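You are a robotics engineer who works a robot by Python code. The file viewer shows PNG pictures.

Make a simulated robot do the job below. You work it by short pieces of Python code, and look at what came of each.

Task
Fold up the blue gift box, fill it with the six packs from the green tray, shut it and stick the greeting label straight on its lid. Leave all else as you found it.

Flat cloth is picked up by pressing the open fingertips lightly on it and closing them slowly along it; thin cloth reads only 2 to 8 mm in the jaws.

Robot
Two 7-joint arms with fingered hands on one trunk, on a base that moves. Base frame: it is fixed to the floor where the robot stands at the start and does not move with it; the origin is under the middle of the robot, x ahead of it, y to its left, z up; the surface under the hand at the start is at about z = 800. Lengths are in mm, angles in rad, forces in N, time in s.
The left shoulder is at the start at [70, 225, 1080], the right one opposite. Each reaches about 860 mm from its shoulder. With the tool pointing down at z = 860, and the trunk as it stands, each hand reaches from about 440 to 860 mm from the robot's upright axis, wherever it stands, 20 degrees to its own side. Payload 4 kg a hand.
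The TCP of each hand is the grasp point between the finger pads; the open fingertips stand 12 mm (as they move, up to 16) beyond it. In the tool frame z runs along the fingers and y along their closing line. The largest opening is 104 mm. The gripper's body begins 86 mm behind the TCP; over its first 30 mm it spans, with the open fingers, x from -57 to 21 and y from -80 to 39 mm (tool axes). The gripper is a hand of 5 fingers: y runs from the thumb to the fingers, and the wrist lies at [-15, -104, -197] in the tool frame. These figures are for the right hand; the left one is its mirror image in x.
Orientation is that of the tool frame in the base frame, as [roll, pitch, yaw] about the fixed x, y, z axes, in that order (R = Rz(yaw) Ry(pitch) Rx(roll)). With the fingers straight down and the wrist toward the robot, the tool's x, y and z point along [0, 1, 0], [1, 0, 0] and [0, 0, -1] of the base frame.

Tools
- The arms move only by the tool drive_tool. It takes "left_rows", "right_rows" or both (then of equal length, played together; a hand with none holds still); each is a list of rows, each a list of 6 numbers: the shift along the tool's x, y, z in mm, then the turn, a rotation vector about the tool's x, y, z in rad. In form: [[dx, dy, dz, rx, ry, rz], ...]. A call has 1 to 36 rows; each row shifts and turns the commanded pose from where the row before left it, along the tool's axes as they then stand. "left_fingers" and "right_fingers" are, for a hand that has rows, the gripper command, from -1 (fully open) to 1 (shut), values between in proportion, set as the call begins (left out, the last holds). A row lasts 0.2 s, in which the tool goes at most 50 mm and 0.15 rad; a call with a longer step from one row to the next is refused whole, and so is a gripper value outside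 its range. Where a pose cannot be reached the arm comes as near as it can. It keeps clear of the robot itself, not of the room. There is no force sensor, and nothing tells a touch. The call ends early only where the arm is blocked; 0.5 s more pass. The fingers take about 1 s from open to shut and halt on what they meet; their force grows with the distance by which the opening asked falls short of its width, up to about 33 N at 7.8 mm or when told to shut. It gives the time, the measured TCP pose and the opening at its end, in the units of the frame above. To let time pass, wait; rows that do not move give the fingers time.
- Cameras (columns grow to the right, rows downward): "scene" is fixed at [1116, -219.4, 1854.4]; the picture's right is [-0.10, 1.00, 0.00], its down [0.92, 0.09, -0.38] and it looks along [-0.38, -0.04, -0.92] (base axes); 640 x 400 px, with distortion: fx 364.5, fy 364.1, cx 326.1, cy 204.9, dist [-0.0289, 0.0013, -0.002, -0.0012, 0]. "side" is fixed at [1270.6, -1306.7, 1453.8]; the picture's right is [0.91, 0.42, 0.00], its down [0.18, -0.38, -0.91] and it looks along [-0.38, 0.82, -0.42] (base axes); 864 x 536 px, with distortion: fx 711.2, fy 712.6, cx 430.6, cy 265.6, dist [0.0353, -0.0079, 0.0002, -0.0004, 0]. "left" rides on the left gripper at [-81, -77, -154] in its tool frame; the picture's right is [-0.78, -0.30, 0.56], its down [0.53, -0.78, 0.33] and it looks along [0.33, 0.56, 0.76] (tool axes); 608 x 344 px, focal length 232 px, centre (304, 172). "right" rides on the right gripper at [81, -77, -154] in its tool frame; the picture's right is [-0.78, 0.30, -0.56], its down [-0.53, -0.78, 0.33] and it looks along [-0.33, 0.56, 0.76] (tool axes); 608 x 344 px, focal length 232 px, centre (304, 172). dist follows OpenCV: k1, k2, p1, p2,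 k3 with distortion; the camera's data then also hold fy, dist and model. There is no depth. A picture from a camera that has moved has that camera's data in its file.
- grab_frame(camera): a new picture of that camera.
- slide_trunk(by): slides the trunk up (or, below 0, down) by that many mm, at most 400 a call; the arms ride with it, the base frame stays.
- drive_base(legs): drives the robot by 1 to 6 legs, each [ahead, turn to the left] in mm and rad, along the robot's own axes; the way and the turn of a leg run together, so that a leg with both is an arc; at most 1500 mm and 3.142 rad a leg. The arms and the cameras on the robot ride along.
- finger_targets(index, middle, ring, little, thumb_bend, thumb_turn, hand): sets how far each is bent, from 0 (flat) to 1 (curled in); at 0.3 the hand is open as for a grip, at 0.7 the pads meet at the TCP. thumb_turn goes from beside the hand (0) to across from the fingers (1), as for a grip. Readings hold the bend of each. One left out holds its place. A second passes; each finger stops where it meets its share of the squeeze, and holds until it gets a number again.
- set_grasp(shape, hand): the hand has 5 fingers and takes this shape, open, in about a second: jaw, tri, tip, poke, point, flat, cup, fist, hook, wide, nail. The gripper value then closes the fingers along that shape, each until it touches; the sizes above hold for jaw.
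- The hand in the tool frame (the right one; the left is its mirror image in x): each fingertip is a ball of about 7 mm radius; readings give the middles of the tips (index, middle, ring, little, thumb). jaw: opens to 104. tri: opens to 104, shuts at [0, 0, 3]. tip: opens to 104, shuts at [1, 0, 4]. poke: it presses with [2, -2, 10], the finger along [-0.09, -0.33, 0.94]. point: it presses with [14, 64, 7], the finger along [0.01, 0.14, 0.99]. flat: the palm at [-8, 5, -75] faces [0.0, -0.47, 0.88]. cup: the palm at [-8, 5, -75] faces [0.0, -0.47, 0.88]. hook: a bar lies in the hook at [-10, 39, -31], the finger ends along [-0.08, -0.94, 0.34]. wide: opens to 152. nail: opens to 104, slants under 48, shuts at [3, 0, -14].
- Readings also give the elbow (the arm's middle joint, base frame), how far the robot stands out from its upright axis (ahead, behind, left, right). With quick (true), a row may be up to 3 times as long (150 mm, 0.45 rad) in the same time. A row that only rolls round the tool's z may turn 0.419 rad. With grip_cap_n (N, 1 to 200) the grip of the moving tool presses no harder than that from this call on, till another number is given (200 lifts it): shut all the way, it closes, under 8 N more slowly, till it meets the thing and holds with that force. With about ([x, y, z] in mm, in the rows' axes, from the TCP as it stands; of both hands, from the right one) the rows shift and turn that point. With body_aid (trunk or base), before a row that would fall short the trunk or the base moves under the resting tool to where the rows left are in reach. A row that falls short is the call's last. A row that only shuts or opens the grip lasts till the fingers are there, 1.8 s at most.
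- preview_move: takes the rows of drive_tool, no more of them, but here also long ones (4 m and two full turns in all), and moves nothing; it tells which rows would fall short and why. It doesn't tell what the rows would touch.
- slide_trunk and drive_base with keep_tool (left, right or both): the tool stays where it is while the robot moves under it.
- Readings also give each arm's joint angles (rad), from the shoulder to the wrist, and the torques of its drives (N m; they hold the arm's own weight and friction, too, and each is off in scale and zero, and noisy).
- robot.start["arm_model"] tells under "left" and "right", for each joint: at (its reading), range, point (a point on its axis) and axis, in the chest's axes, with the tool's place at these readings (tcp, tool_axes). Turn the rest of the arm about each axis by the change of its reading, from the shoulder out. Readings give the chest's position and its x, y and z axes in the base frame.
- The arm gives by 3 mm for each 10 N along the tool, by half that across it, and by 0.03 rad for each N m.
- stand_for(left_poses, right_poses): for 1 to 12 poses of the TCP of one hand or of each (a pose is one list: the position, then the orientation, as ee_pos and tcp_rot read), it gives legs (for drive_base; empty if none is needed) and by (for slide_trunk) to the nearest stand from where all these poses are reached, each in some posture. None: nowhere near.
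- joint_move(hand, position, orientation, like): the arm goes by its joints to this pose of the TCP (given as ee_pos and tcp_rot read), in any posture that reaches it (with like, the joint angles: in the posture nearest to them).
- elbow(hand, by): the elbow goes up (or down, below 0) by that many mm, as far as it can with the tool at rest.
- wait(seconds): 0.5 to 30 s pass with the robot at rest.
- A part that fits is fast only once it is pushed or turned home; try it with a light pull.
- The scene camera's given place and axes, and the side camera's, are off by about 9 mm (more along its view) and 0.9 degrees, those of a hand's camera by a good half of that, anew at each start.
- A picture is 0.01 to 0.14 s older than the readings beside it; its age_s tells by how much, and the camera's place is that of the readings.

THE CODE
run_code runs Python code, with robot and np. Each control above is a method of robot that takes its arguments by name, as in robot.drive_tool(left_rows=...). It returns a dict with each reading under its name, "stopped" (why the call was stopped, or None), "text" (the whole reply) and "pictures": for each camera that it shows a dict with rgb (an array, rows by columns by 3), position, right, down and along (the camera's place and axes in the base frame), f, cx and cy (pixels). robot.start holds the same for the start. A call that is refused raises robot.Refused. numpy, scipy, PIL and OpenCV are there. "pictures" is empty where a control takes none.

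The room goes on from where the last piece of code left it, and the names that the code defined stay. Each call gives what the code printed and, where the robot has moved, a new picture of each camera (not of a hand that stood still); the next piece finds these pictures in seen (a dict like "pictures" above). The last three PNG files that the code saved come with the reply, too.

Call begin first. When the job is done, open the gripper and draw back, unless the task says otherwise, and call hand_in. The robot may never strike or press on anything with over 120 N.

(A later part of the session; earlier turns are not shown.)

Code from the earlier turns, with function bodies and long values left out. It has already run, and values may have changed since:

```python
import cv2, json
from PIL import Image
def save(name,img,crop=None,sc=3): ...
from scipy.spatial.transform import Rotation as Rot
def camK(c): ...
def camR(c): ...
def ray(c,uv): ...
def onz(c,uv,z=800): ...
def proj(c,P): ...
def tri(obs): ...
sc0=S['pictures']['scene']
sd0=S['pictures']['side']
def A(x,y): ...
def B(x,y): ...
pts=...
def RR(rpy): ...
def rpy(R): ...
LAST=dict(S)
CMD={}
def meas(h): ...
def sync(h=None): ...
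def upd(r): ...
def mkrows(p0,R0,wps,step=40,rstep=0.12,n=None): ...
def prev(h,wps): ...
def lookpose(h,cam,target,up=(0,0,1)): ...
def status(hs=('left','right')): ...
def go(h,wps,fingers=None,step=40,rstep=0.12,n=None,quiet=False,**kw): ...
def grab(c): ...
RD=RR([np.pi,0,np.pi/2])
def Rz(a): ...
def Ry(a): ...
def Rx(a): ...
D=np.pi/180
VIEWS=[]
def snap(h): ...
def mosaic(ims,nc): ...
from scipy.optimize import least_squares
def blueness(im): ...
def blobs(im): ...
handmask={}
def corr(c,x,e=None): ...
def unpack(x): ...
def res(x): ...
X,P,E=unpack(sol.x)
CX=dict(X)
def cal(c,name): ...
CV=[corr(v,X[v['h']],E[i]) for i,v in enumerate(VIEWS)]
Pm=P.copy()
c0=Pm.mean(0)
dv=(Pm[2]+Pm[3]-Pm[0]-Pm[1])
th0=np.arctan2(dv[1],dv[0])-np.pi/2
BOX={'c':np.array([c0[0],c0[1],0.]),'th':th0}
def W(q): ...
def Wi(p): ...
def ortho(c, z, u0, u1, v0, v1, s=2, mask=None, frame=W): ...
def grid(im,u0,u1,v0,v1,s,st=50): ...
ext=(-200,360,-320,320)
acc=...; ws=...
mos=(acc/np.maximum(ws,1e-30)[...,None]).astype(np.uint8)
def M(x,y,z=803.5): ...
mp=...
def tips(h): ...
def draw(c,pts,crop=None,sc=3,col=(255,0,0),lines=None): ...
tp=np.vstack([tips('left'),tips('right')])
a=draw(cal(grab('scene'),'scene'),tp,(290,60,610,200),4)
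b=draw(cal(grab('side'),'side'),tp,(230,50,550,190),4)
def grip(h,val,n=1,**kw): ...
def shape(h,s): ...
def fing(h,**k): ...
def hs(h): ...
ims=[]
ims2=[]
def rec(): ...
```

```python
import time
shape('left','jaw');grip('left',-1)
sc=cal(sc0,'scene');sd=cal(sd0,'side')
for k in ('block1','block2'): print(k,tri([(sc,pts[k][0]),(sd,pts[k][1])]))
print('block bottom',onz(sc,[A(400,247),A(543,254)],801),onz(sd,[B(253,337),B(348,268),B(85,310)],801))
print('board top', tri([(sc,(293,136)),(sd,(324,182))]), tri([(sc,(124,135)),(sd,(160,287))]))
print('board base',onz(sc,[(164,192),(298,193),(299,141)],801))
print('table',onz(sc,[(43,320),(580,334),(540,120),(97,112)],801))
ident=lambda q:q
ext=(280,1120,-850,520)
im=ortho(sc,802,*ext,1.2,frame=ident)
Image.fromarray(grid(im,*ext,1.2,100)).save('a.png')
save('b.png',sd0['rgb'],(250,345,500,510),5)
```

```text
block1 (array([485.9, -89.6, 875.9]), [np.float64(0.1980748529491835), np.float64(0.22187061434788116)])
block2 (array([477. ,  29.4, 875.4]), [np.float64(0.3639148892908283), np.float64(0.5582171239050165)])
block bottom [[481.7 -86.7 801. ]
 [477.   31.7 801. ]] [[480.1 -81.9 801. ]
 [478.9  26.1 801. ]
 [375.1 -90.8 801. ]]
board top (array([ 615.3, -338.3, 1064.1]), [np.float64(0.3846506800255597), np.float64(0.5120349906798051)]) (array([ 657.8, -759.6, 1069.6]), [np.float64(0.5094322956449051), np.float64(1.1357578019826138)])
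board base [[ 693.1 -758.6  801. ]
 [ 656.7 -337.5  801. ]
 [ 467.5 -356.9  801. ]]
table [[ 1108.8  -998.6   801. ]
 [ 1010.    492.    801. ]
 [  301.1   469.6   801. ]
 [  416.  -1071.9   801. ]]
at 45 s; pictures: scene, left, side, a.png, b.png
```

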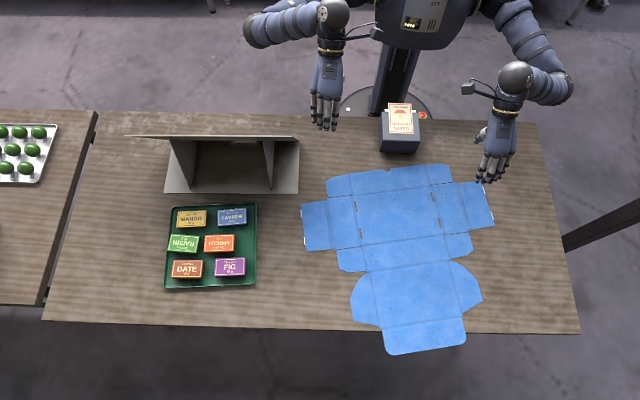

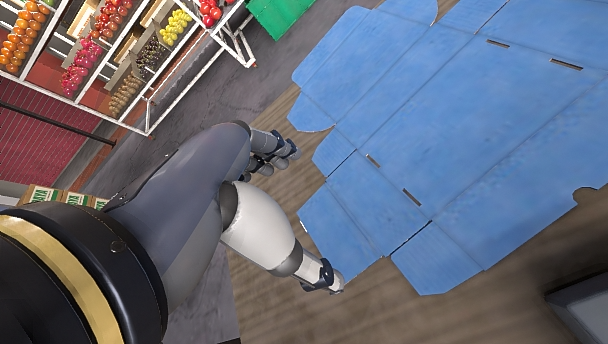

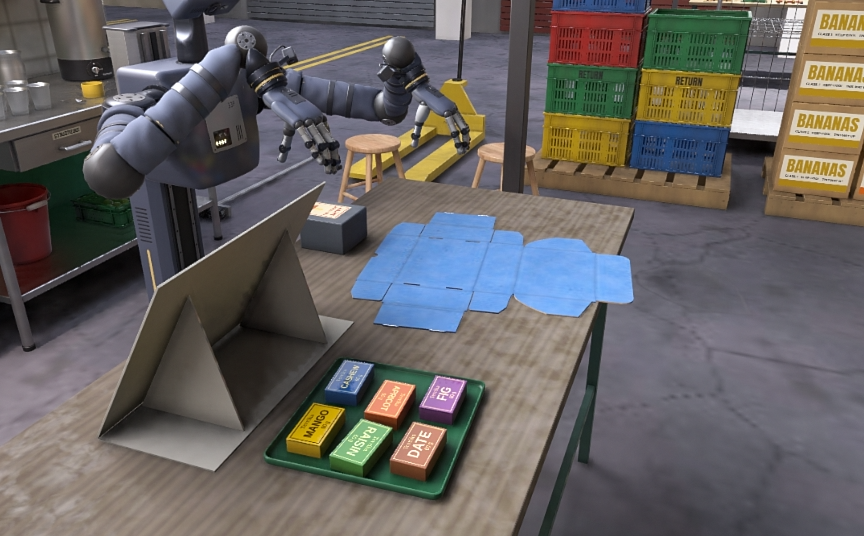

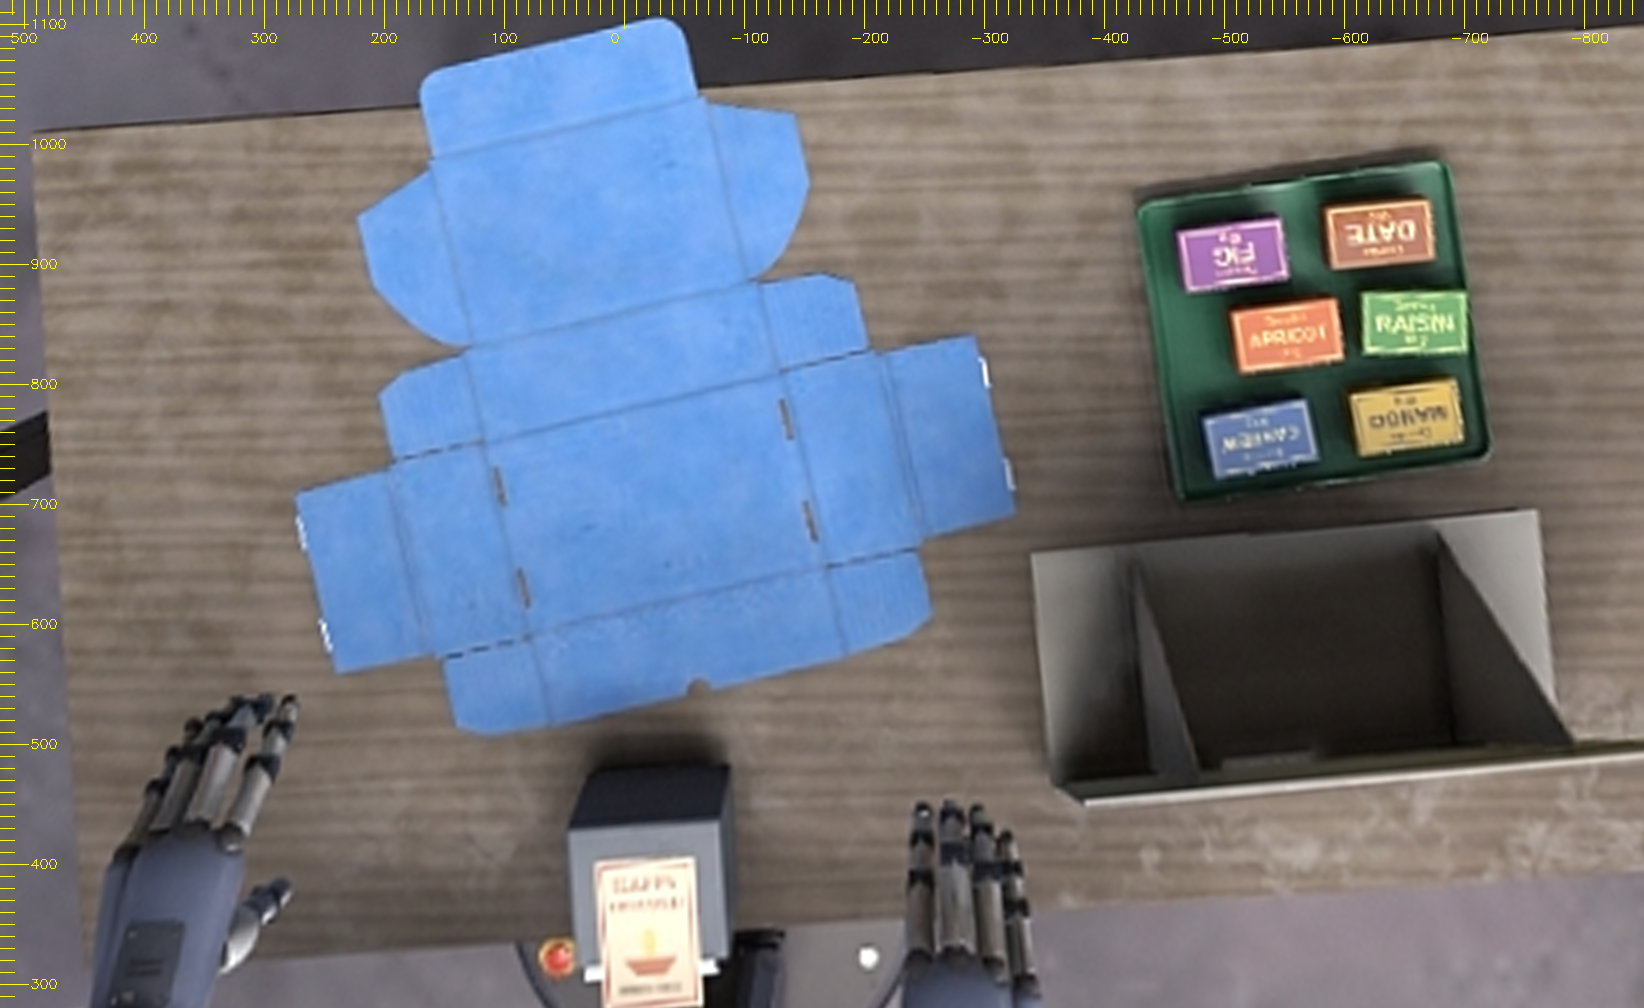

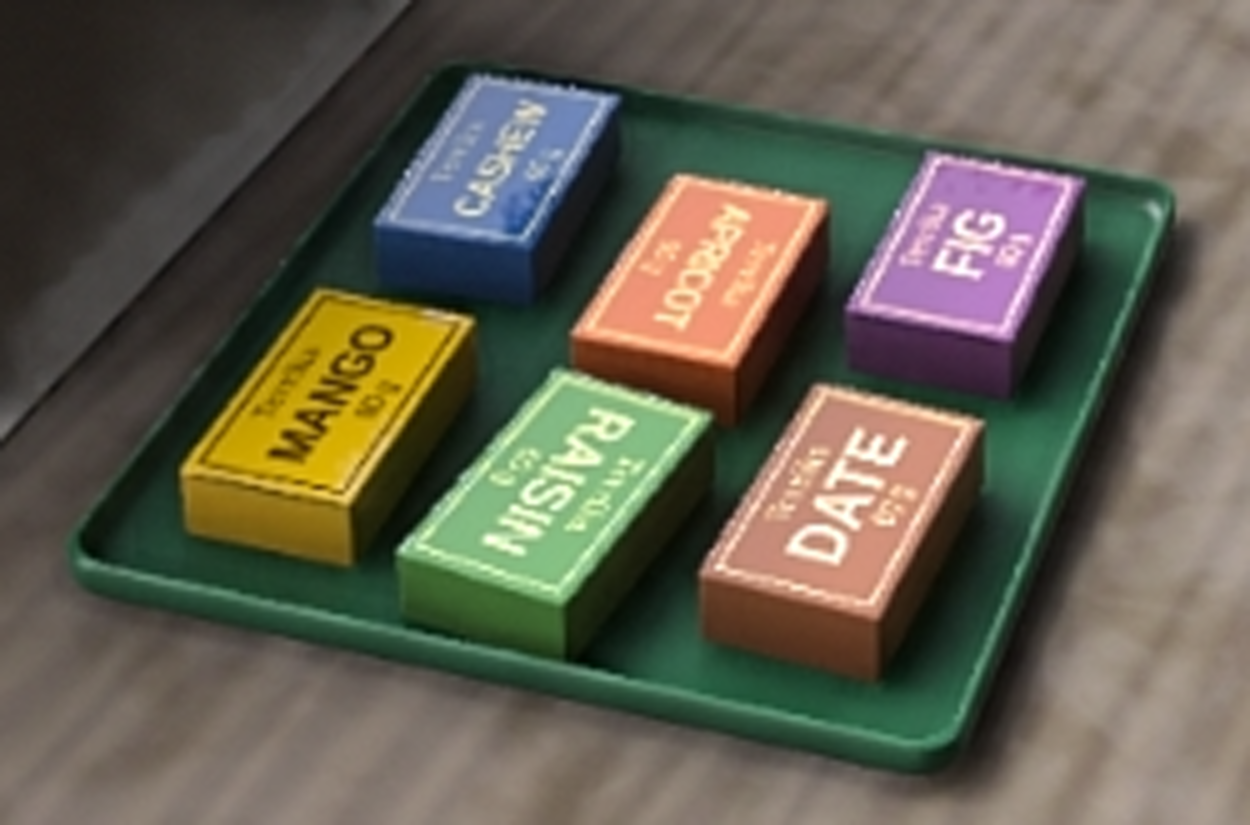

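```python
w=[(np.array([480,380,1010.]),RD),(np.array([320,500,980.]),Rz(-15*D)@Ry(12*D)@RD)]
prev('left',w)
go('left',w)
c=cal(grab('left'),'left');print(c['position'])
save('a.png',c['rgb'],None,2.5)
```

```text
every row is in reach
left fingertips at the last pose, as now bent (base frame): [[373.0, 480.0, 965.0], [377.0, 496.0, 964.0], [383.0, 511.0, 967.0], [385.0, 527.0, 986.0], [263.0, 515.0, 991.0]]
left pos [319.4 502.1 980.8] err [-0.6  2.1  0.8] rot err [-0.001, -0.003, -0.001] open 94.8 j [0.983, 2.079, -0.857, 1.993, 2.005, -1.196, -0.255] elb [-45.9, 523.7, 1173.8]
[ 253.   438.4 1151. ]
at 50 s; pictures: scene, left, side, a.png
```

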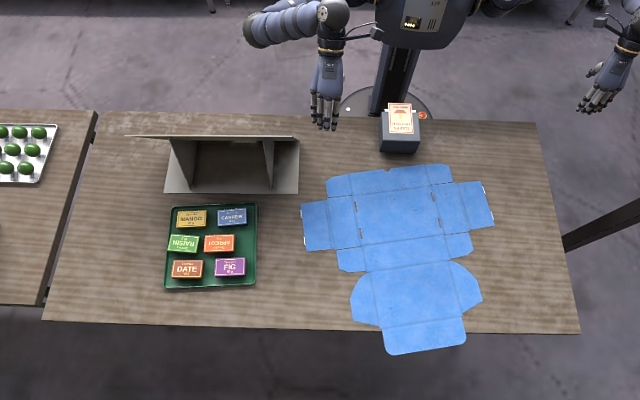

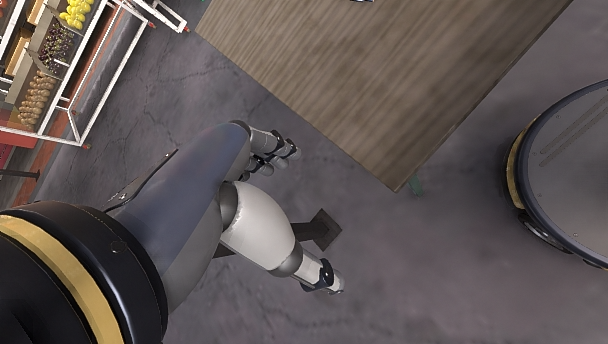

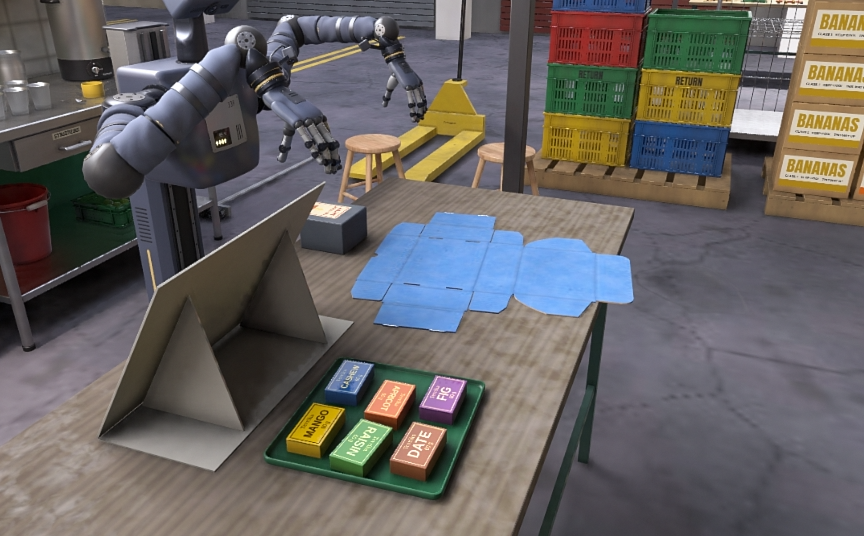

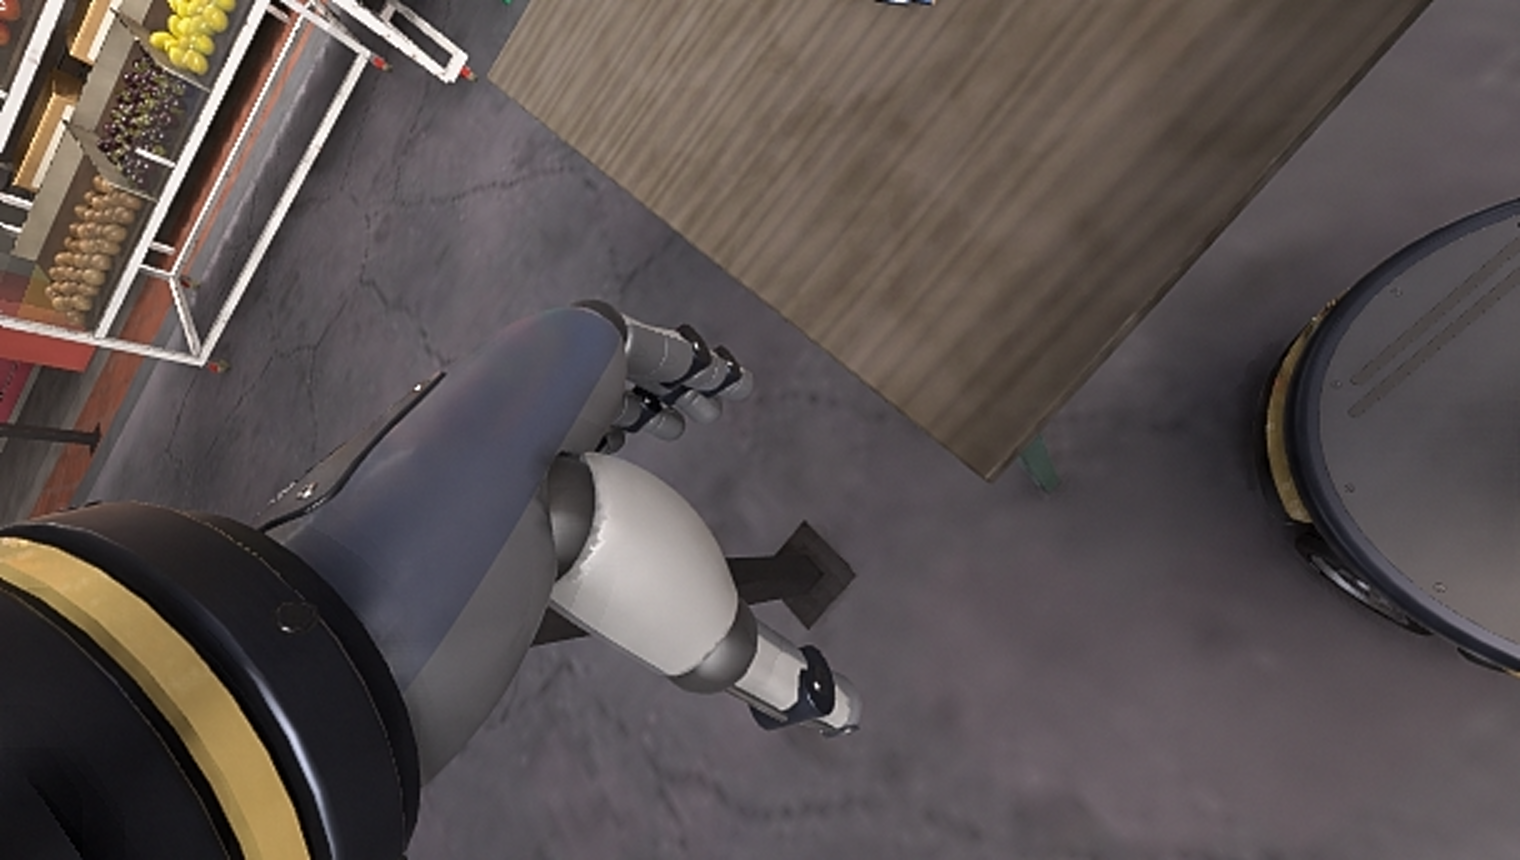

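```python
print('post',onz(c,[(815/2.5,572/2.5)],0),'leg',onz(c,[(1045/2.5,488/2.5)],0),'corner',onz(c,[(988/2.5,480/2.5),(490/2.5,78/2.5)],801))
Rn=Rz(-30*D)@RD
go('left',[(np.array([480,380,1000.]),RD),(np.array([560,360,880.]),Rn)])
shape('left','nail');grip('left',0.2);hs('left')
go('left',[(np.array([560,360,803.]),Rn)],step=20)
def probe(h,dirn,n,d=1.0):
    for i in range(n):
        p,R=CMD[h];go(h,[(p+np.array(dirn)*d,R)],quiet=True)
        pm=meas(h)[0];t=np.array(LAST[h+'_fingertips'])
        print(CMD[h][0],'e',pm-CMD[h][0],'idx',t[0],'th',t[4],'tipz',tips(h)[[0,4],2],'tq',LAST[h+'_joint torques'])
probe('left',(0,0,-1),9)
```

```text
post [[541.1 850.9   0. ]] leg [[355.6 414.7   0. ]] corner [[307.7 448.5 801. ]
 [990.4 492.1 801. ]]
left pos [559.6 360.8 879.8] err [-0.4  0.8 -0.2] rot err [0.001, 0.0, 0.001] open 94.8 j [0.77, 1.075, -0.492, 1.693, 1.344, -1.299, -0.159] elb [197.1, 511.0, 971.4]
left nail 40.9 [0.64, 0.93, 0.95, 0.96, 0.42, 1.0] [[-1.0, 27.7, -12.2], [8.9, -3.7, -47.2], [24.4, -7.5, -54.7], [36.7, -7.7, -62.2], [-1.6, -27.9, -14.6]]
left pos [559.5 361.2 800. ] err [-0.5  1.2 -3. ] rot err [0.0, 0.001, 0.001] open 41.1 j [0.607, 1.059, -0.511, 1.662, 1.295, -1.122, -0.211] elb [182.1, 508.3, 947.6]
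[560. 360. 802.] e [ 0.5  1.3 -1.4] idx [ -1.   27.7 -12.2] th [ -1.5 -27.4 -14.7] tipz [812.8 815.3] tq [11.28, 9.85, 6.71, 1.25, 0.13, 0.91, -0.24]
[560. 360. 801.] e [ 0.5  1.3 -0.5] idx [ -1.   27.7 -12.2] th [ -1.5 -27.4 -14.7] tipz [812.7 815.2] tq [11.23, 10.15, 6.95, 1.4, 0.17, 0.79, -0.21]
[560. 360. 800.] e [ 0.4  0.4 -1.4] idx [ -1.   27.7 -12.2] th [ -1.5 -27.4 -14.7] tipz [810.8 813.3] tq [11.23, 9.92, 6.5, 1.4, 0.09, 0.91, -0.14]
[560. 360. 799.] e [ 0.4  0.4 -0.4] idx [ -1.   27.7 -12.2] th [ -1.5 -27.4 -14.7] tipz [810.8 813.3] tq [11.61, 10.17, 6.85, 1.46, 0.16, 0.79, -0.21]
[560. 360. 798.] e [ 0.3 -0.4 -0.3] idx [ -1.   27.7 -12.2] th [ -1.5 -27.4 -14.7] tipz [809.9 812.4] tq [11.33, 9.77, 6.57, 1.14, 0.11, 0.9, -0.23]
[560. 360. 797.] e [-0.4  1.6 -0.5] idx [ -1.   27.7 -12.2] th [ -1.5 -27.4 -14.7] tipz [808.7 811.2] tq [11.38, 10.64, 7.01, 1.6, 0.15, 0.89, -0.18]
[560. 360. 796.] e [0.5 1.6 0.6] idx [ -1.   27.7 -12.2] th [ -1.5 -27.4 -14.7] tipz [808.8 811.3] tq [11.16, 9.87, 6.62, 1.26, 0.13, 0.89, -0.24]
[560. 360. 795.] e [0.5 1.6 1.5] idx [ -1.   27.7 -12.2] th [ -1.5 -27.4 -14.7] tipz [808.7 811.2] tq [11.39, 9.77, 6.68, 1.07, 0.14, 0.88, -0.24]
[560. 360. 794.] e [-0.4  1.2  0.6] idx [ -2.2  28.3 -14.3] th [ -1.5 -27.4 -14.7] tipz [808.9 809.3] tq [10.64, 9.65, 6.31, 0.96, 0.05, 0.78, -0.26]
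at 62 s; pictures: scene, left, side
```

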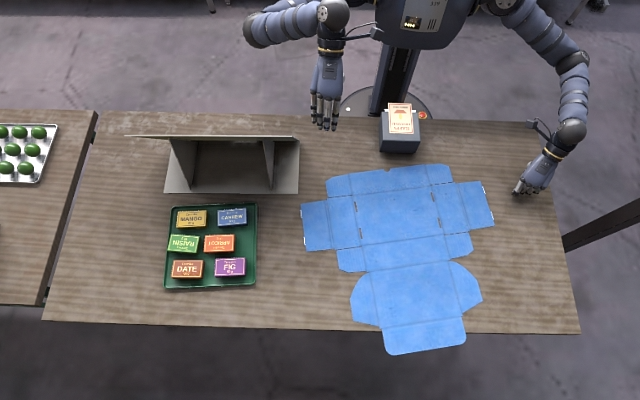

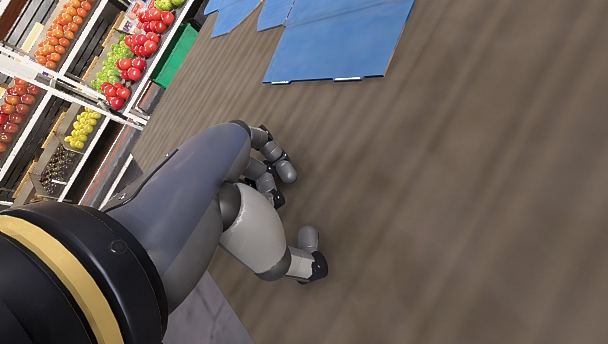

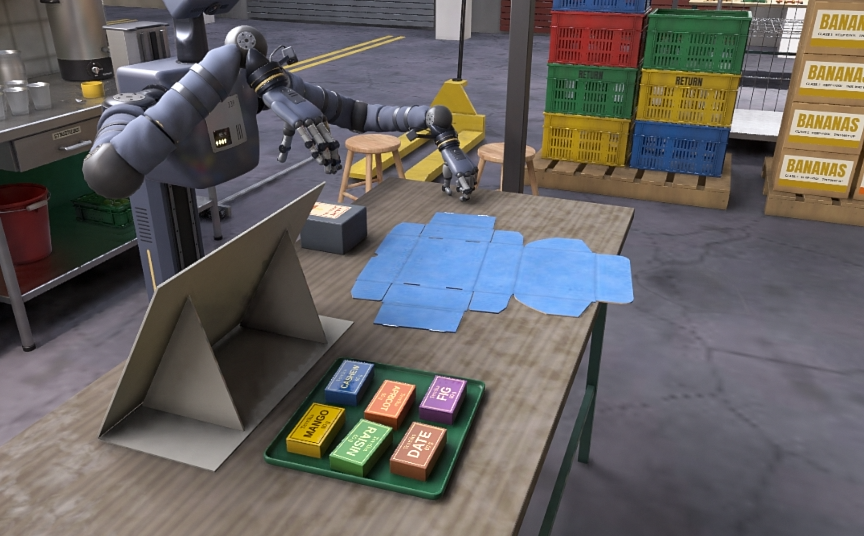

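```python
c=cal(seen['left'],'left');print(c['position'])
lines=[W([(-77,289.5,z),(77,289.5,z)]) for z in (800.5,)]
a=draw(c,W([(-77,289.5,803),(77,289.5,803),(-77,289.5,810),(77,289.5,810)]),(190,0,430,100),7)
probe('left',(0,0,-1),4)
Image.fromarray(a).save('a.png')
```

```text
[449.5 333.5 951.5]
[560. 360. 793.] e [-0.3  1.1  1.2] idx [ -0.8  28.  -14. ] th [ -1.5 -27.4 -14.7] tipz [808.2 808.9] tq [10.21, 9.88, 6.0, 1.05, 0.01, 0.63, -0.22]
[560. 360. 792.] e [ 0.1 -0.1  1.7] idx [ -0.8  28.  -14. ] th [ -1.5 -27.4 -14.7] tipz [807.8 808.3] tq [8.87, 10.29, 5.15, 1.53, 0.19, 0.29, -0.18]
[560. 360. 791.] e [ 0.3 -0.2  2.6] idx [ -0.8  28.  -14. ] th [ -1.5 -27.4 -14.7] tipz [807.7 808.2] tq [9.92, 9.52, 4.98, 0.75, 0.03, 0.21, -0.3]
[560. 360. 790.] e [ 0.5 -0.1  3.3] idx [ -0.8  28.  -14. ] th [ -1.5 -27.4 -14.7] tipz [807.4 807.9] tq [8.2, 10.03, 5.07, -0.32, -0.31, 0.17, -0.34]
at 64 s; pictures: scene, side, a.png
```

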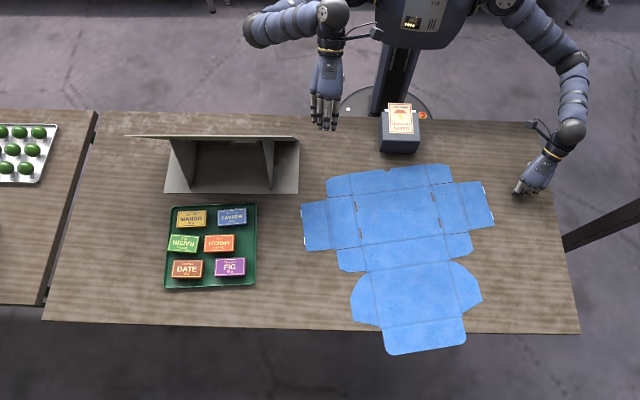

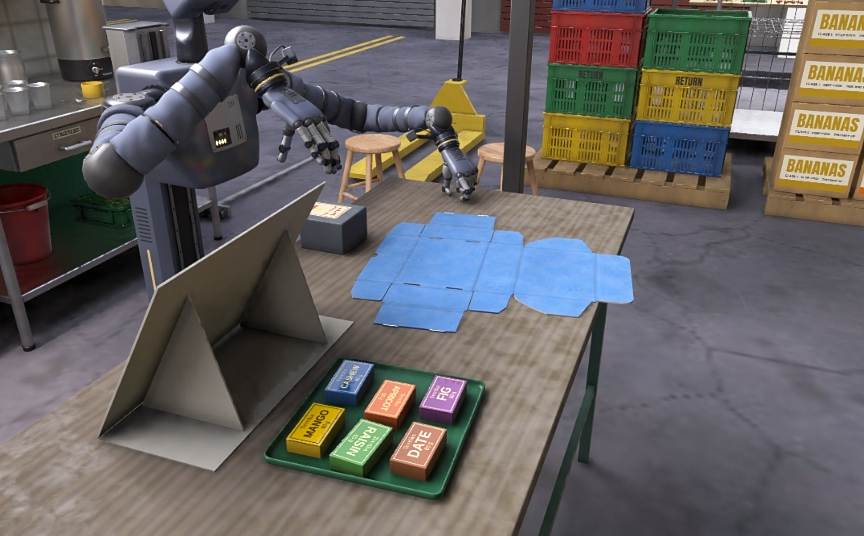

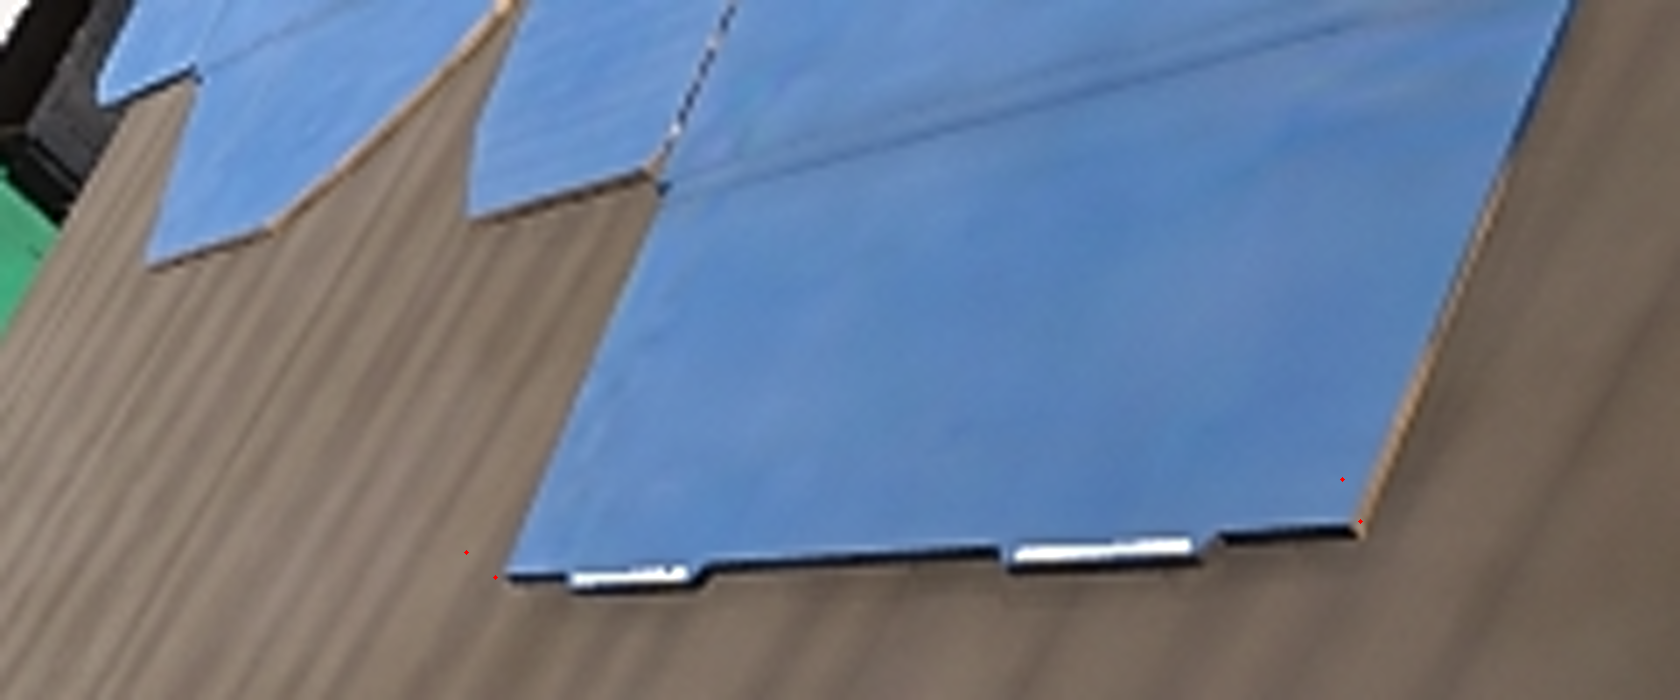

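```python
def go2(wl,wr,step=40,rstep=0.12,lf=None,rf=None,quiet=False):
    L=[];Rr=[];cl,cr=CMD['left'],CMD['right']
    for a,b in zip(wl,wr):
        a=a or cl;b=b or cr
        k=max(len(mkrows(*cl,[a],step,rstep)),len(mkrows(*cr,[b],step,rstep)))
        L+=mkrows(*cl,[a],n=k);Rr+=mkrows(*cr,[b],n=k)
        cl=(np.array(a[0],float),a[1]);cr=(np.array(b[0],float),b[1])
    for i in range(0,len(L),36):
        kw={}
        if lf is not None: kw['left_fingers']=lf
        if rf is not None: kw['right_fingers']=rf
        r=upd(robot.drive_tool(left_rows=L[i:i+36],right_rows=Rr[i:i+36],**kw))
        if r.get('stopped'): sync();break
    else: CMD['left'],CMD['right']=cl,cr
    if not quiet: status()
    return r
def ft(h,i=0): return np.array(LAST[h+'_fingertips'][i],float)
def at(P,R,t): return (np.array(P,float)-R@t,R)
def up(h,dz,**k):
    p,R=CMD[h];return go(h,[(p+(0,0,dz),R)],**k)
up('left',110)
shape('left','poke');shape('right','poke');hs('left');hs('right')
RL=Rz(-30*D)@RD;RRt=Rz(35*D)@RD
tl,tr=ft('left'),ft('right')
go2([at(W((-15,110,900)),RL,tl)],[at(W((-15,-100,900)),RRt,tr)])
go2([at(W((-15,110,818)),RL,tl),at(W((-15,110,807.5)),RL,tl)],[at(W((-15,-100,818)),RRt,tr),at(W((-15,-100,807.5)),RRt,tr)],step=25)
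for h in ('left','right'): hs(h);print(Wi(tips(h)[0]),LAST[h+'_joint torques'])
```

```text
left pos [558.5 361.3 901.5] err [-1.5  1.3  1.5] rot err [0.002, 0.001, 0.005] open 42.4 j [0.808, 1.075, -0.473, 1.698, 1.354, -1.351, -0.145] elb [196.9, 511.0, 979.9]
left poke 0.0 [0.71, 0.93, 0.95, 0.96, 1.0, 1.0] [[-2.2, 0.7, 2.8], [8.8, -3.4, -46.4], [24.6, -6.9, -54.9], [36.4, -8.5, -61.9], [-5.4, -3.3, -41.2]]
right poke 0.0 [0.7, 0.92, 0.93, 0.92, 1.0, 0.95] [[2.1, 3.2, 3.6], [-8.8, -3.8, -45.2], [-25.4, -7.0, -51.4], [-38.7, -9.1, -55.7], [9.9, 0.8, -39.0]]
left pos [661.   79.8 901.4] err [ 0.4 -0.3 -1.4] rot err [0.001, 0.001, 0.004] open 0.0 j [1.169, 0.365, -0.834, 1.403, 0.899, -1.407, 0.227] elb [363.0, 327.5, 970.7]
right pos [ 705.4 -130.5  904.7] err [-1.8 -0.5  1.1] rot err [-0.002, -0.004, -0.006] open 0.0 j [1.318, 0.436, -0.991, 1.148, 1.166, -1.241, -0.031] elb [367.7, -349.6, 1016.9]
left pos [662.8  82.8 813.4] err [2.2 2.7 3.1] rot err [-0.001, -0.005, 0.005] open 0.0 j [1.021, 0.372, -0.867, 1.374, 0.82, -1.241, 0.197] elb [343.0, 332.8, 926.2]
right pos [ 706.6 -129.5  813.1] err [-0.6  0.5  2. ] rot err [-0.001, -0.005, -0.006] open 0.0 j [1.182, 0.433, -1.033, 1.119, 1.124, -1.077, -0.061] elb [357.7, -347.6, 968.1]
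left poke 0.0 [0.71, 0.93, 0.95, 0.96, 1.0, 1.0] [[-2.1, -0.9, 3.8], [8.8, -3.4, -46.4], [24.6, -6.9, -54.9], [36.4, -8.5, -61.9], [-5.4, -3.3, -41.2]]
[-13.3 113.3 809.6] [13.59, 0.47, 2.79, 1.61, 0.33, -0.06, -0.22]
right poke 0.0 [0.71, 0.93, 0.95, 0.96, 1.0, 1.0] [[1.3, -0.8, 3.1], [-9.0, -3.9, -46.4], [-25.3, -6.6, -55.5], [-36.5, -8.1, -61.9], [6.1, -2.6, -41.4]]
[ -18.9 -101.6  810. ] [17.44, 0.77, 5.93, 3.17, -0.04, 0.09, -0.1]
at 72 s; pictures: scene, right, left, side
```

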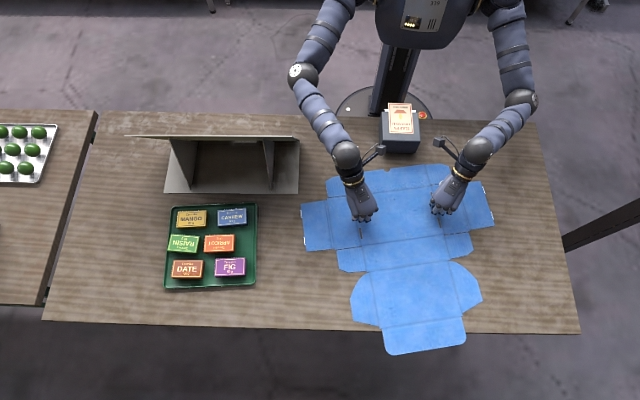

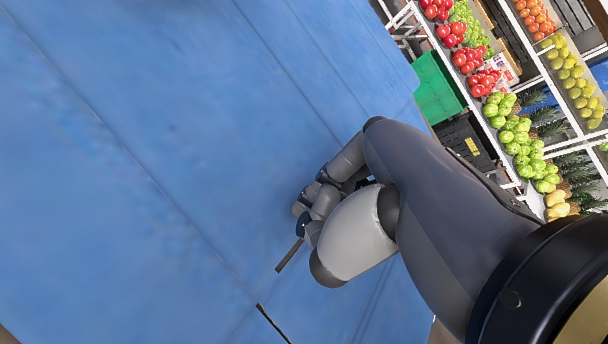

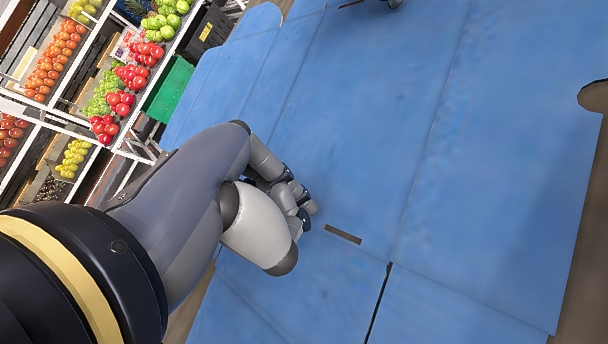

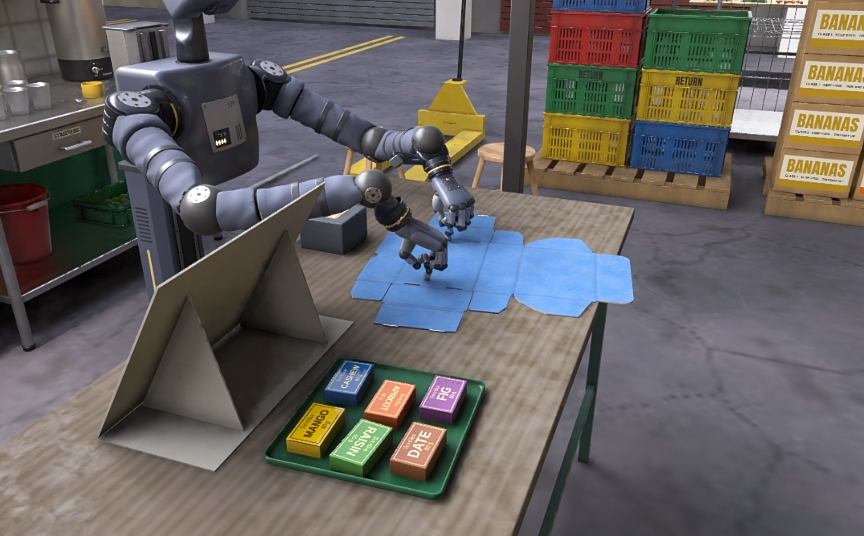

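```python
old=dict(BOX)
BOX={'c':np.array([672,120,0.]),'th':2*D}
RL2=Rz(-11*D)@RL;RR2=Rz(0*D)@RRt
wl=[at(W((-15,110,807.5)),RL2,tl)];wr=[at(W((-15,-100,807.5)),RR2,tr)]
prev('right',wr)
go2(wl,wr,step=10)
# blank model
DIM=dict(a=81.5,b=128,h=78.5)
def rotpts(pts,o,ax,ang):
    return (np.array(pts,float)-o)@Rot.from_rotvec(np.array(ax,float)*ang*D).as_matrix().T+o
ANG=dict(F=0,B=0,FL=0,FR=0,BL=0,BR=0,SL=0,SR=0,IL=0,IR=0,L=0,WL=0,WR=0,T=0)
Z0=802.5
def panels(g=None):
    g={**ANG,**(g or {})};z=Z0;P={}
    mk=lambda L:np.array([(u,v,z) for u,v in L+L[:1]],float)
    fF=lambda p:rotpts(p,np.array([-81.5,0,z]),(0,1,0),g['F'])
    fB=lambda p:rotpts(p,np.array([81.5,0,z]),(0,-1,0),g['B'])
    fL=lambda p:fB(rotpts(p,np.array([161,0,z]),(0,-1,0),g['L']))
    P['base']=mk([(-81.5,-128),(-81.5,128),(81.5,128),(81.5,-128)])
    P['F']=fF(mk([(-81.5,-125.5),(-81.5,125.5),(-159.5,125.5),(-159.5,-125.5)]))
    P['B']=fB(mk([(81.5,-125.5),(81.5,125.5),(161,125.5),(161,-125.5)]))
    P['L']=fL(mk([(161,-117),(161,117),(322,117),(322,-117)]))
    P['T']=fL(rotpts(mk([(322,-113),(322,113),(382,113),(397,98),(397,-98),(382,-113)]),np.array([322,0,z]),(0,-1,0),g['T']))
    for s,n in ((1,'L'),(-1,'R')):
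        m=lambda L:mk([(u,s*v) for u,v in L]);rv=lambda p,v,a:rotpts(p,np.array([0,s*v,z]),(s,0,0),a)
        P['F'+n]=fF(rv(m([(-85,125.5),(-85,202),(-142,202),(-153,179),(-157,125.5)]),125.5,g['F'+n]))
        P['B'+n]=fB(rv(m([(86,125.5),(86,202),(142,202),(154,179),(158,125.5)]),125.5,g['B'+n]))
        P['W'+n]=fL(rv(m([(164,117),(168,135),(183,155),(205,173),(231,187),(291,187),(313,117)]),117,g['W'+n]))
        P['S'+n]=rv(m([(-83,128),(-83,206.5),(83,206.5),(83,128)]),128,g['S'+n])
        P['I'+n]=rv(rv(rv(m([(-79,213.5),(-76,289.5),(76,289.5),(79,213.5)]),213.5,g['I'+n]/2),206.5,g['I'+n]/2),128,g['S'+n])
        P['s1'+n]=m([(27,122),(60,122)]);P['s2'+n]=m([(-27,122),(-60,122)])
    return P
def view(cams=('scene','side'),g=None,name='a.png',extra=None,model=True,R=330,Wd=800):
    out=[]
    for n in cams:
        c=cal(grab(n),n);L=[W(p) for p in panels(g).values()] if model else None
        if n in('scene','side'):
            u=proj(c,W((40,0,860)))[0];d=np.linalg.norm(W((40,0,860))-c['position']);r=int(R*c['f']/d);ry=int(r*(0.9 if n=='scene' else .72))
            x0=int(max(0,min(u[0]-r,c['rgb'].shape[1]-2*r)));y0=int(max(0,u[1]-ry))
            out.append(draw(c,extra,(x0,y0,x0+2*r,y0+2*ry),Wd/(2*r),lines=L))
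        else: out.append(draw(c,extra,None,Wd/608,lines=L))
    H=max(o.shape[0] for o in out)
    out=[np.pad(o[:,:Wd],((0,H-o.shape[0]),(0,max(0,Wd-o.shape[1])),(0,0))) for o in out]
    Image.fromarray(mosaic(out,2) if len(out)>1 else out[0]).save(name)
view()
```

```text
every row is in reach
right fingertips at the last pose, as now bent (base frame): [[658.0, 17.0, 809.0], [661.0, 6.0, 859.0], [667.0, -9.0, 867.0], [674.0, -19.0, 874.0], [653.0, 19.0, 853.0]]
left pos [655.2 230.2 813.9] err [ 1.1 -1.3  3.6] rot err [-0.004, -0.009, 0.002] open 0.0 j [0.958, 0.644, -0.723, 1.339, 1.178, -1.22, -0.323] elb [300.4, 413.8, 939.1]
right pos [658.5  16.4 812.9] err [-0.6  0.4  1.8] rot err [-0.001, -0.004, -0.003] open 0.0 j [1.175, 0.227, -1.126, 1.246, 0.899, -1.134, 0.304] elb [374.1, -281.5, 964.0]
at 76 s; pictures: scene, right, left, side, a.png
```

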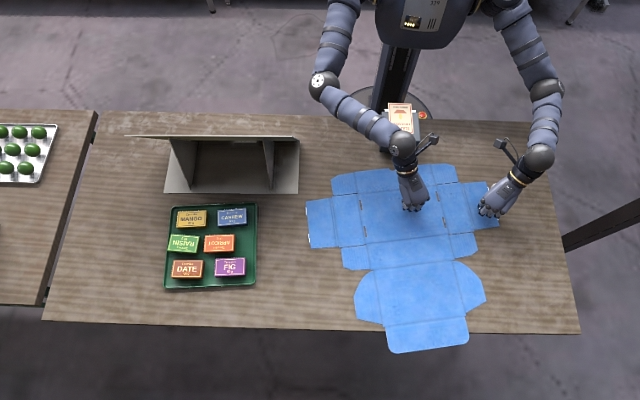

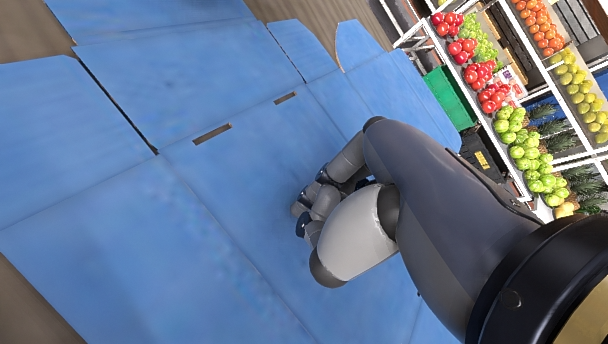

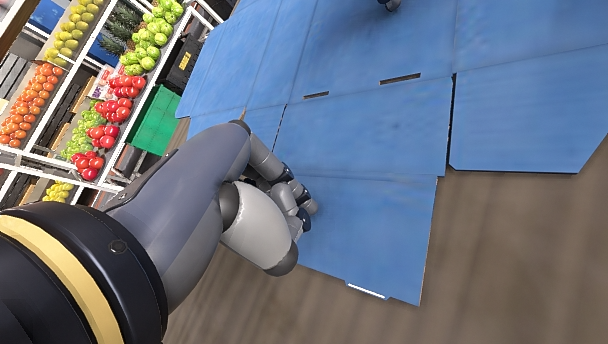

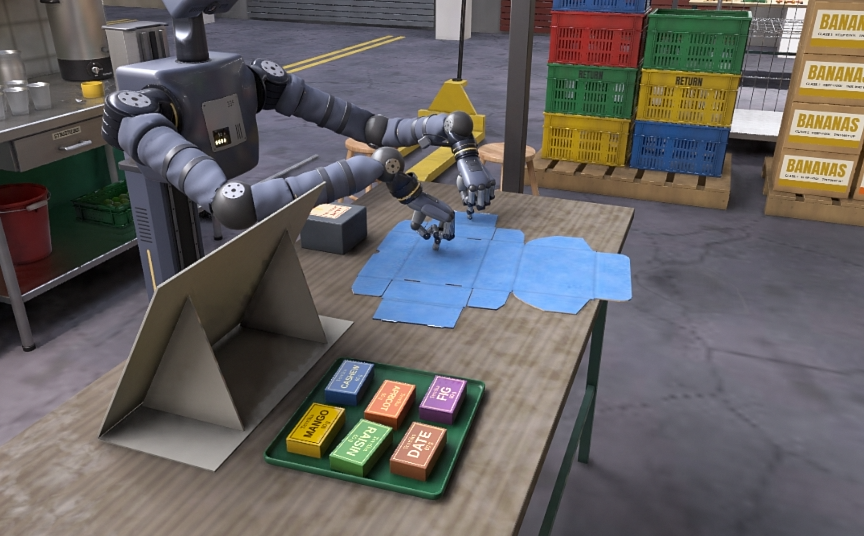

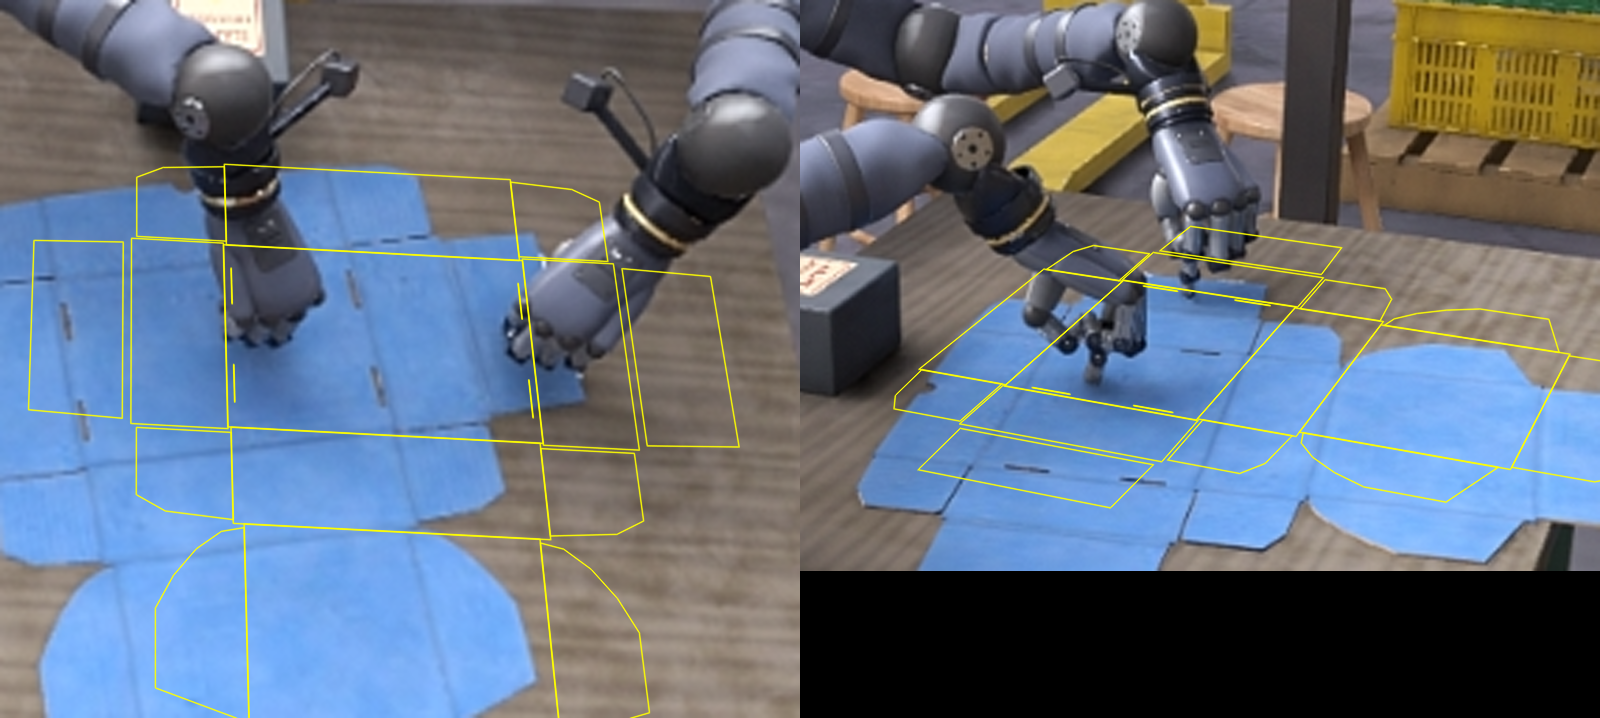

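```python
def fitbox(cams=('scene','side'),show=True,init=None):
    # fit the base's pose to the four slots
    global BOX
    obs=[]
    S4=np.array([(-43.5,-122,803),(43.5,-122,803),(-43.5,122,803),(43.5,122,803)])
    for n in cams:
        c=cal(grab(n),n);bl=blobs(c['rgb'])
        if not bl: continue
        Q=onz(c,[b for b,a in bl],803)
        for j,s in enumerate(W(S4)):
            d=np.linalg.norm(Q-s,axis=1)
            if d.min()<15: obs.append((j,Q[d.argmin()],n))
    if len(set(o[0] for o in obs))<2: print('few slots',obs);return
    f=lambda x:np.concatenate([(S4[j]@Rz(x[2]).T+(x[0],x[1],0)-q)[:2] for j,q,n in obs])
    s=least_squares(f,[*BOX['c'][:2],BOX['th']],loss='soft_l1')
    BOX={'c':np.array([*s.x[:2],0]),'th':s.x[2]}
    print('BOX',BOX['c'],round(BOX['th']/D,2),len(obs),'rms',np.sqrt(np.mean(f(s.x)**2)).round(2))
go2([(CMD['left'][0]+(0,0,90),CMD['left'][1])],[(CMD['right'][0]+(0,0,90),CMD['right'][1])],quiet=True)
shape('left','point');shape('right','point');hs('left');hs('right')
BOX={'c':np.array([697,-14,0.]),'th':12.5*D}
fitbox(('scene','side','left','right'))
tl,tr=ft('left'),ft('right')
RL=Rz(-20*D)@Ry(-30*D)@RD;RRt=Rz(35*D)@Ry(-30*D)@RD
go2([at(W((10,100,860)),RL,tl)],[at(W((10,-100,860)),RRt,tr)])
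tl,tr=ft('left'),ft('right')
go2([at(W((10,100,818)),RL,tl),at(W((10,100,805)),RL,tl)],[at(W((10,-100,818)),RRt,tr),at(W((10,-100,805)),RRt,tr)],step=20)
for h in ('left','right'): hs(h);print(Wi(tips(h)[0]),LAST[h+'_joint torques'])
go2([(CMD['left'][0]+(0,40,0),RL)],[(CMD['right'][0]+(-12,40,0),RRt)],step=8)
for h in ('left','right'): hs(h);print(Wi(tips(h)[0]),LAST[h+'_joint torques'])
view()
```

```text
left point 0.0 [0.29, 1.0, 1.0, 1.0, 0.99, 0.87] [[-13.5, 58.7, 3.3], [10.0, -6.9, -58.1], [25.1, -8.8, -62.3], [37.9, -10.0, -66.8], [-17.7, 31.4, -26.9]]
right point 0.0 [0.26, 0.98, 0.96, 0.97, 1.0, 0.63] [[14.7, 66.6, -2.3], [-10.2, -6.5, -54.5], [-26.6, -9.9, -56.7], [-37.6, -9.3, -62.9], [18.9, 33.9, -28.2]]
BOX [694.5 -11.8   0. ] 12.43 8 rms 0.94
left pos [637.8 118.9 832.8] err [-0.2  0.3 -0.7] rot err [0.002, -0.003, 0.006] open 0.0 j [0.586, 0.553, -0.648, 1.857, 0.319, -0.878, 0.508] elb [244.3, 389.8, 848.5]
right pos [ 687.6 -151.4  825.9] err [-0.3  0.4  1.2] rot err [0.003, 0.005, 0.004] open 0.0 j [0.883, 0.73, -0.934, 1.513, 1.103, -0.494, -0.033] elb [273.3, -432.9, 923.9]
left pos [638.5 121.5 781.6] err [0.4 2.  3.2] rot err [-0.0, -0.006, 0.002] open 0.0 j [0.499, 0.534, -0.654, 1.77, 0.251, -0.737, 0.504] elb [224.0, 382.1, 831.9]
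right pos [ 688.1 -150.6  780.5] err [-0.5 -0.1  6.9] rot err [0.005, -0.003, 0.001] open 0.0 j [0.836, 0.7, -0.981, 1.431, 1.143, -0.38, -0.119] elb [273.7, -425.0, 912.6]
left point 0.0 [0.28, 1.0, 1.0, 1.0, 1.0, 0.87] [[-12.3, 59.3, 1.9], [10.0, -6.9, -58.1], [25.1, -8.8, -62.3], [37.9, -10.0, -66.8], [-18.3, 32.6, -28.3]]
[ 11.5 104.  809.9] [9.25, 4.3, 3.06, 2.45, 0.02, 0.27, -0.28]
right point 0.0 [0.29, 1.0, 1.0, 1.0, 1.0, 0.87] [[14.0, 63.5, 0.4], [-10.3, -7.3, -57.2], [-25.1, -9.8, -62.1], [-37.0, -10.6, -66.6], [17.1, 33.6, -29.8]]
[   9.3 -100.1  812.2] [11.28, 3.78, 5.2, 3.1, -0.19, -0.2, -0.2]
left pos [637.9 158.9 783.4] err [-0.2 -0.6  5. ] rot err [-0.003, -0.008, 0.002] open 96.1 j [0.49, 0.634, -0.635, 1.777, 0.349, -0.675, 0.478] elb [214.9, 412.0, 847.9]
right pos [ 678.2 -113.   784.3] err [ 1.6 -2.5 10.7] rot err [0.008, -0.006, 0.002] open 0.0 j [0.782, 0.628, -0.913, 1.496, 0.901, -0.452, 0.058] elb [274.4, -405.2, 895.1]
left point 96.1 [0.29, 1.0, 1.0, 1.0, 0.99, 0.87] [[-13.2, 62.5, -0.1], [10.0, -6.9, -58.1], [25.1, -8.8, -62.3], [37.9, -10.0, -66.8], [-17.6, 31.2, -26.5]]
[ 19.9 139.  815.2] [8.74, 7.25, 3.75, 0.7, -0.34, -0.45, -0.44]
right point 0.0 [0.29, 1.0, 1.0, 1.0, 0.98, 0.87] [[14.0, 63.5, 0.4], [-10.3, -7.3, -57.2], [-25.1, -9.8, -62.1], [-37.0, -10.6, -66.6], [18.5, 30.1, -27.5]]
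[  7.6 -61.3 816.3] [8.96, 1.17, 1.98, 3.68, 0.13, -0.88, -0.21]
at 86 s; pictures: scene, right, left, side, a.png
```

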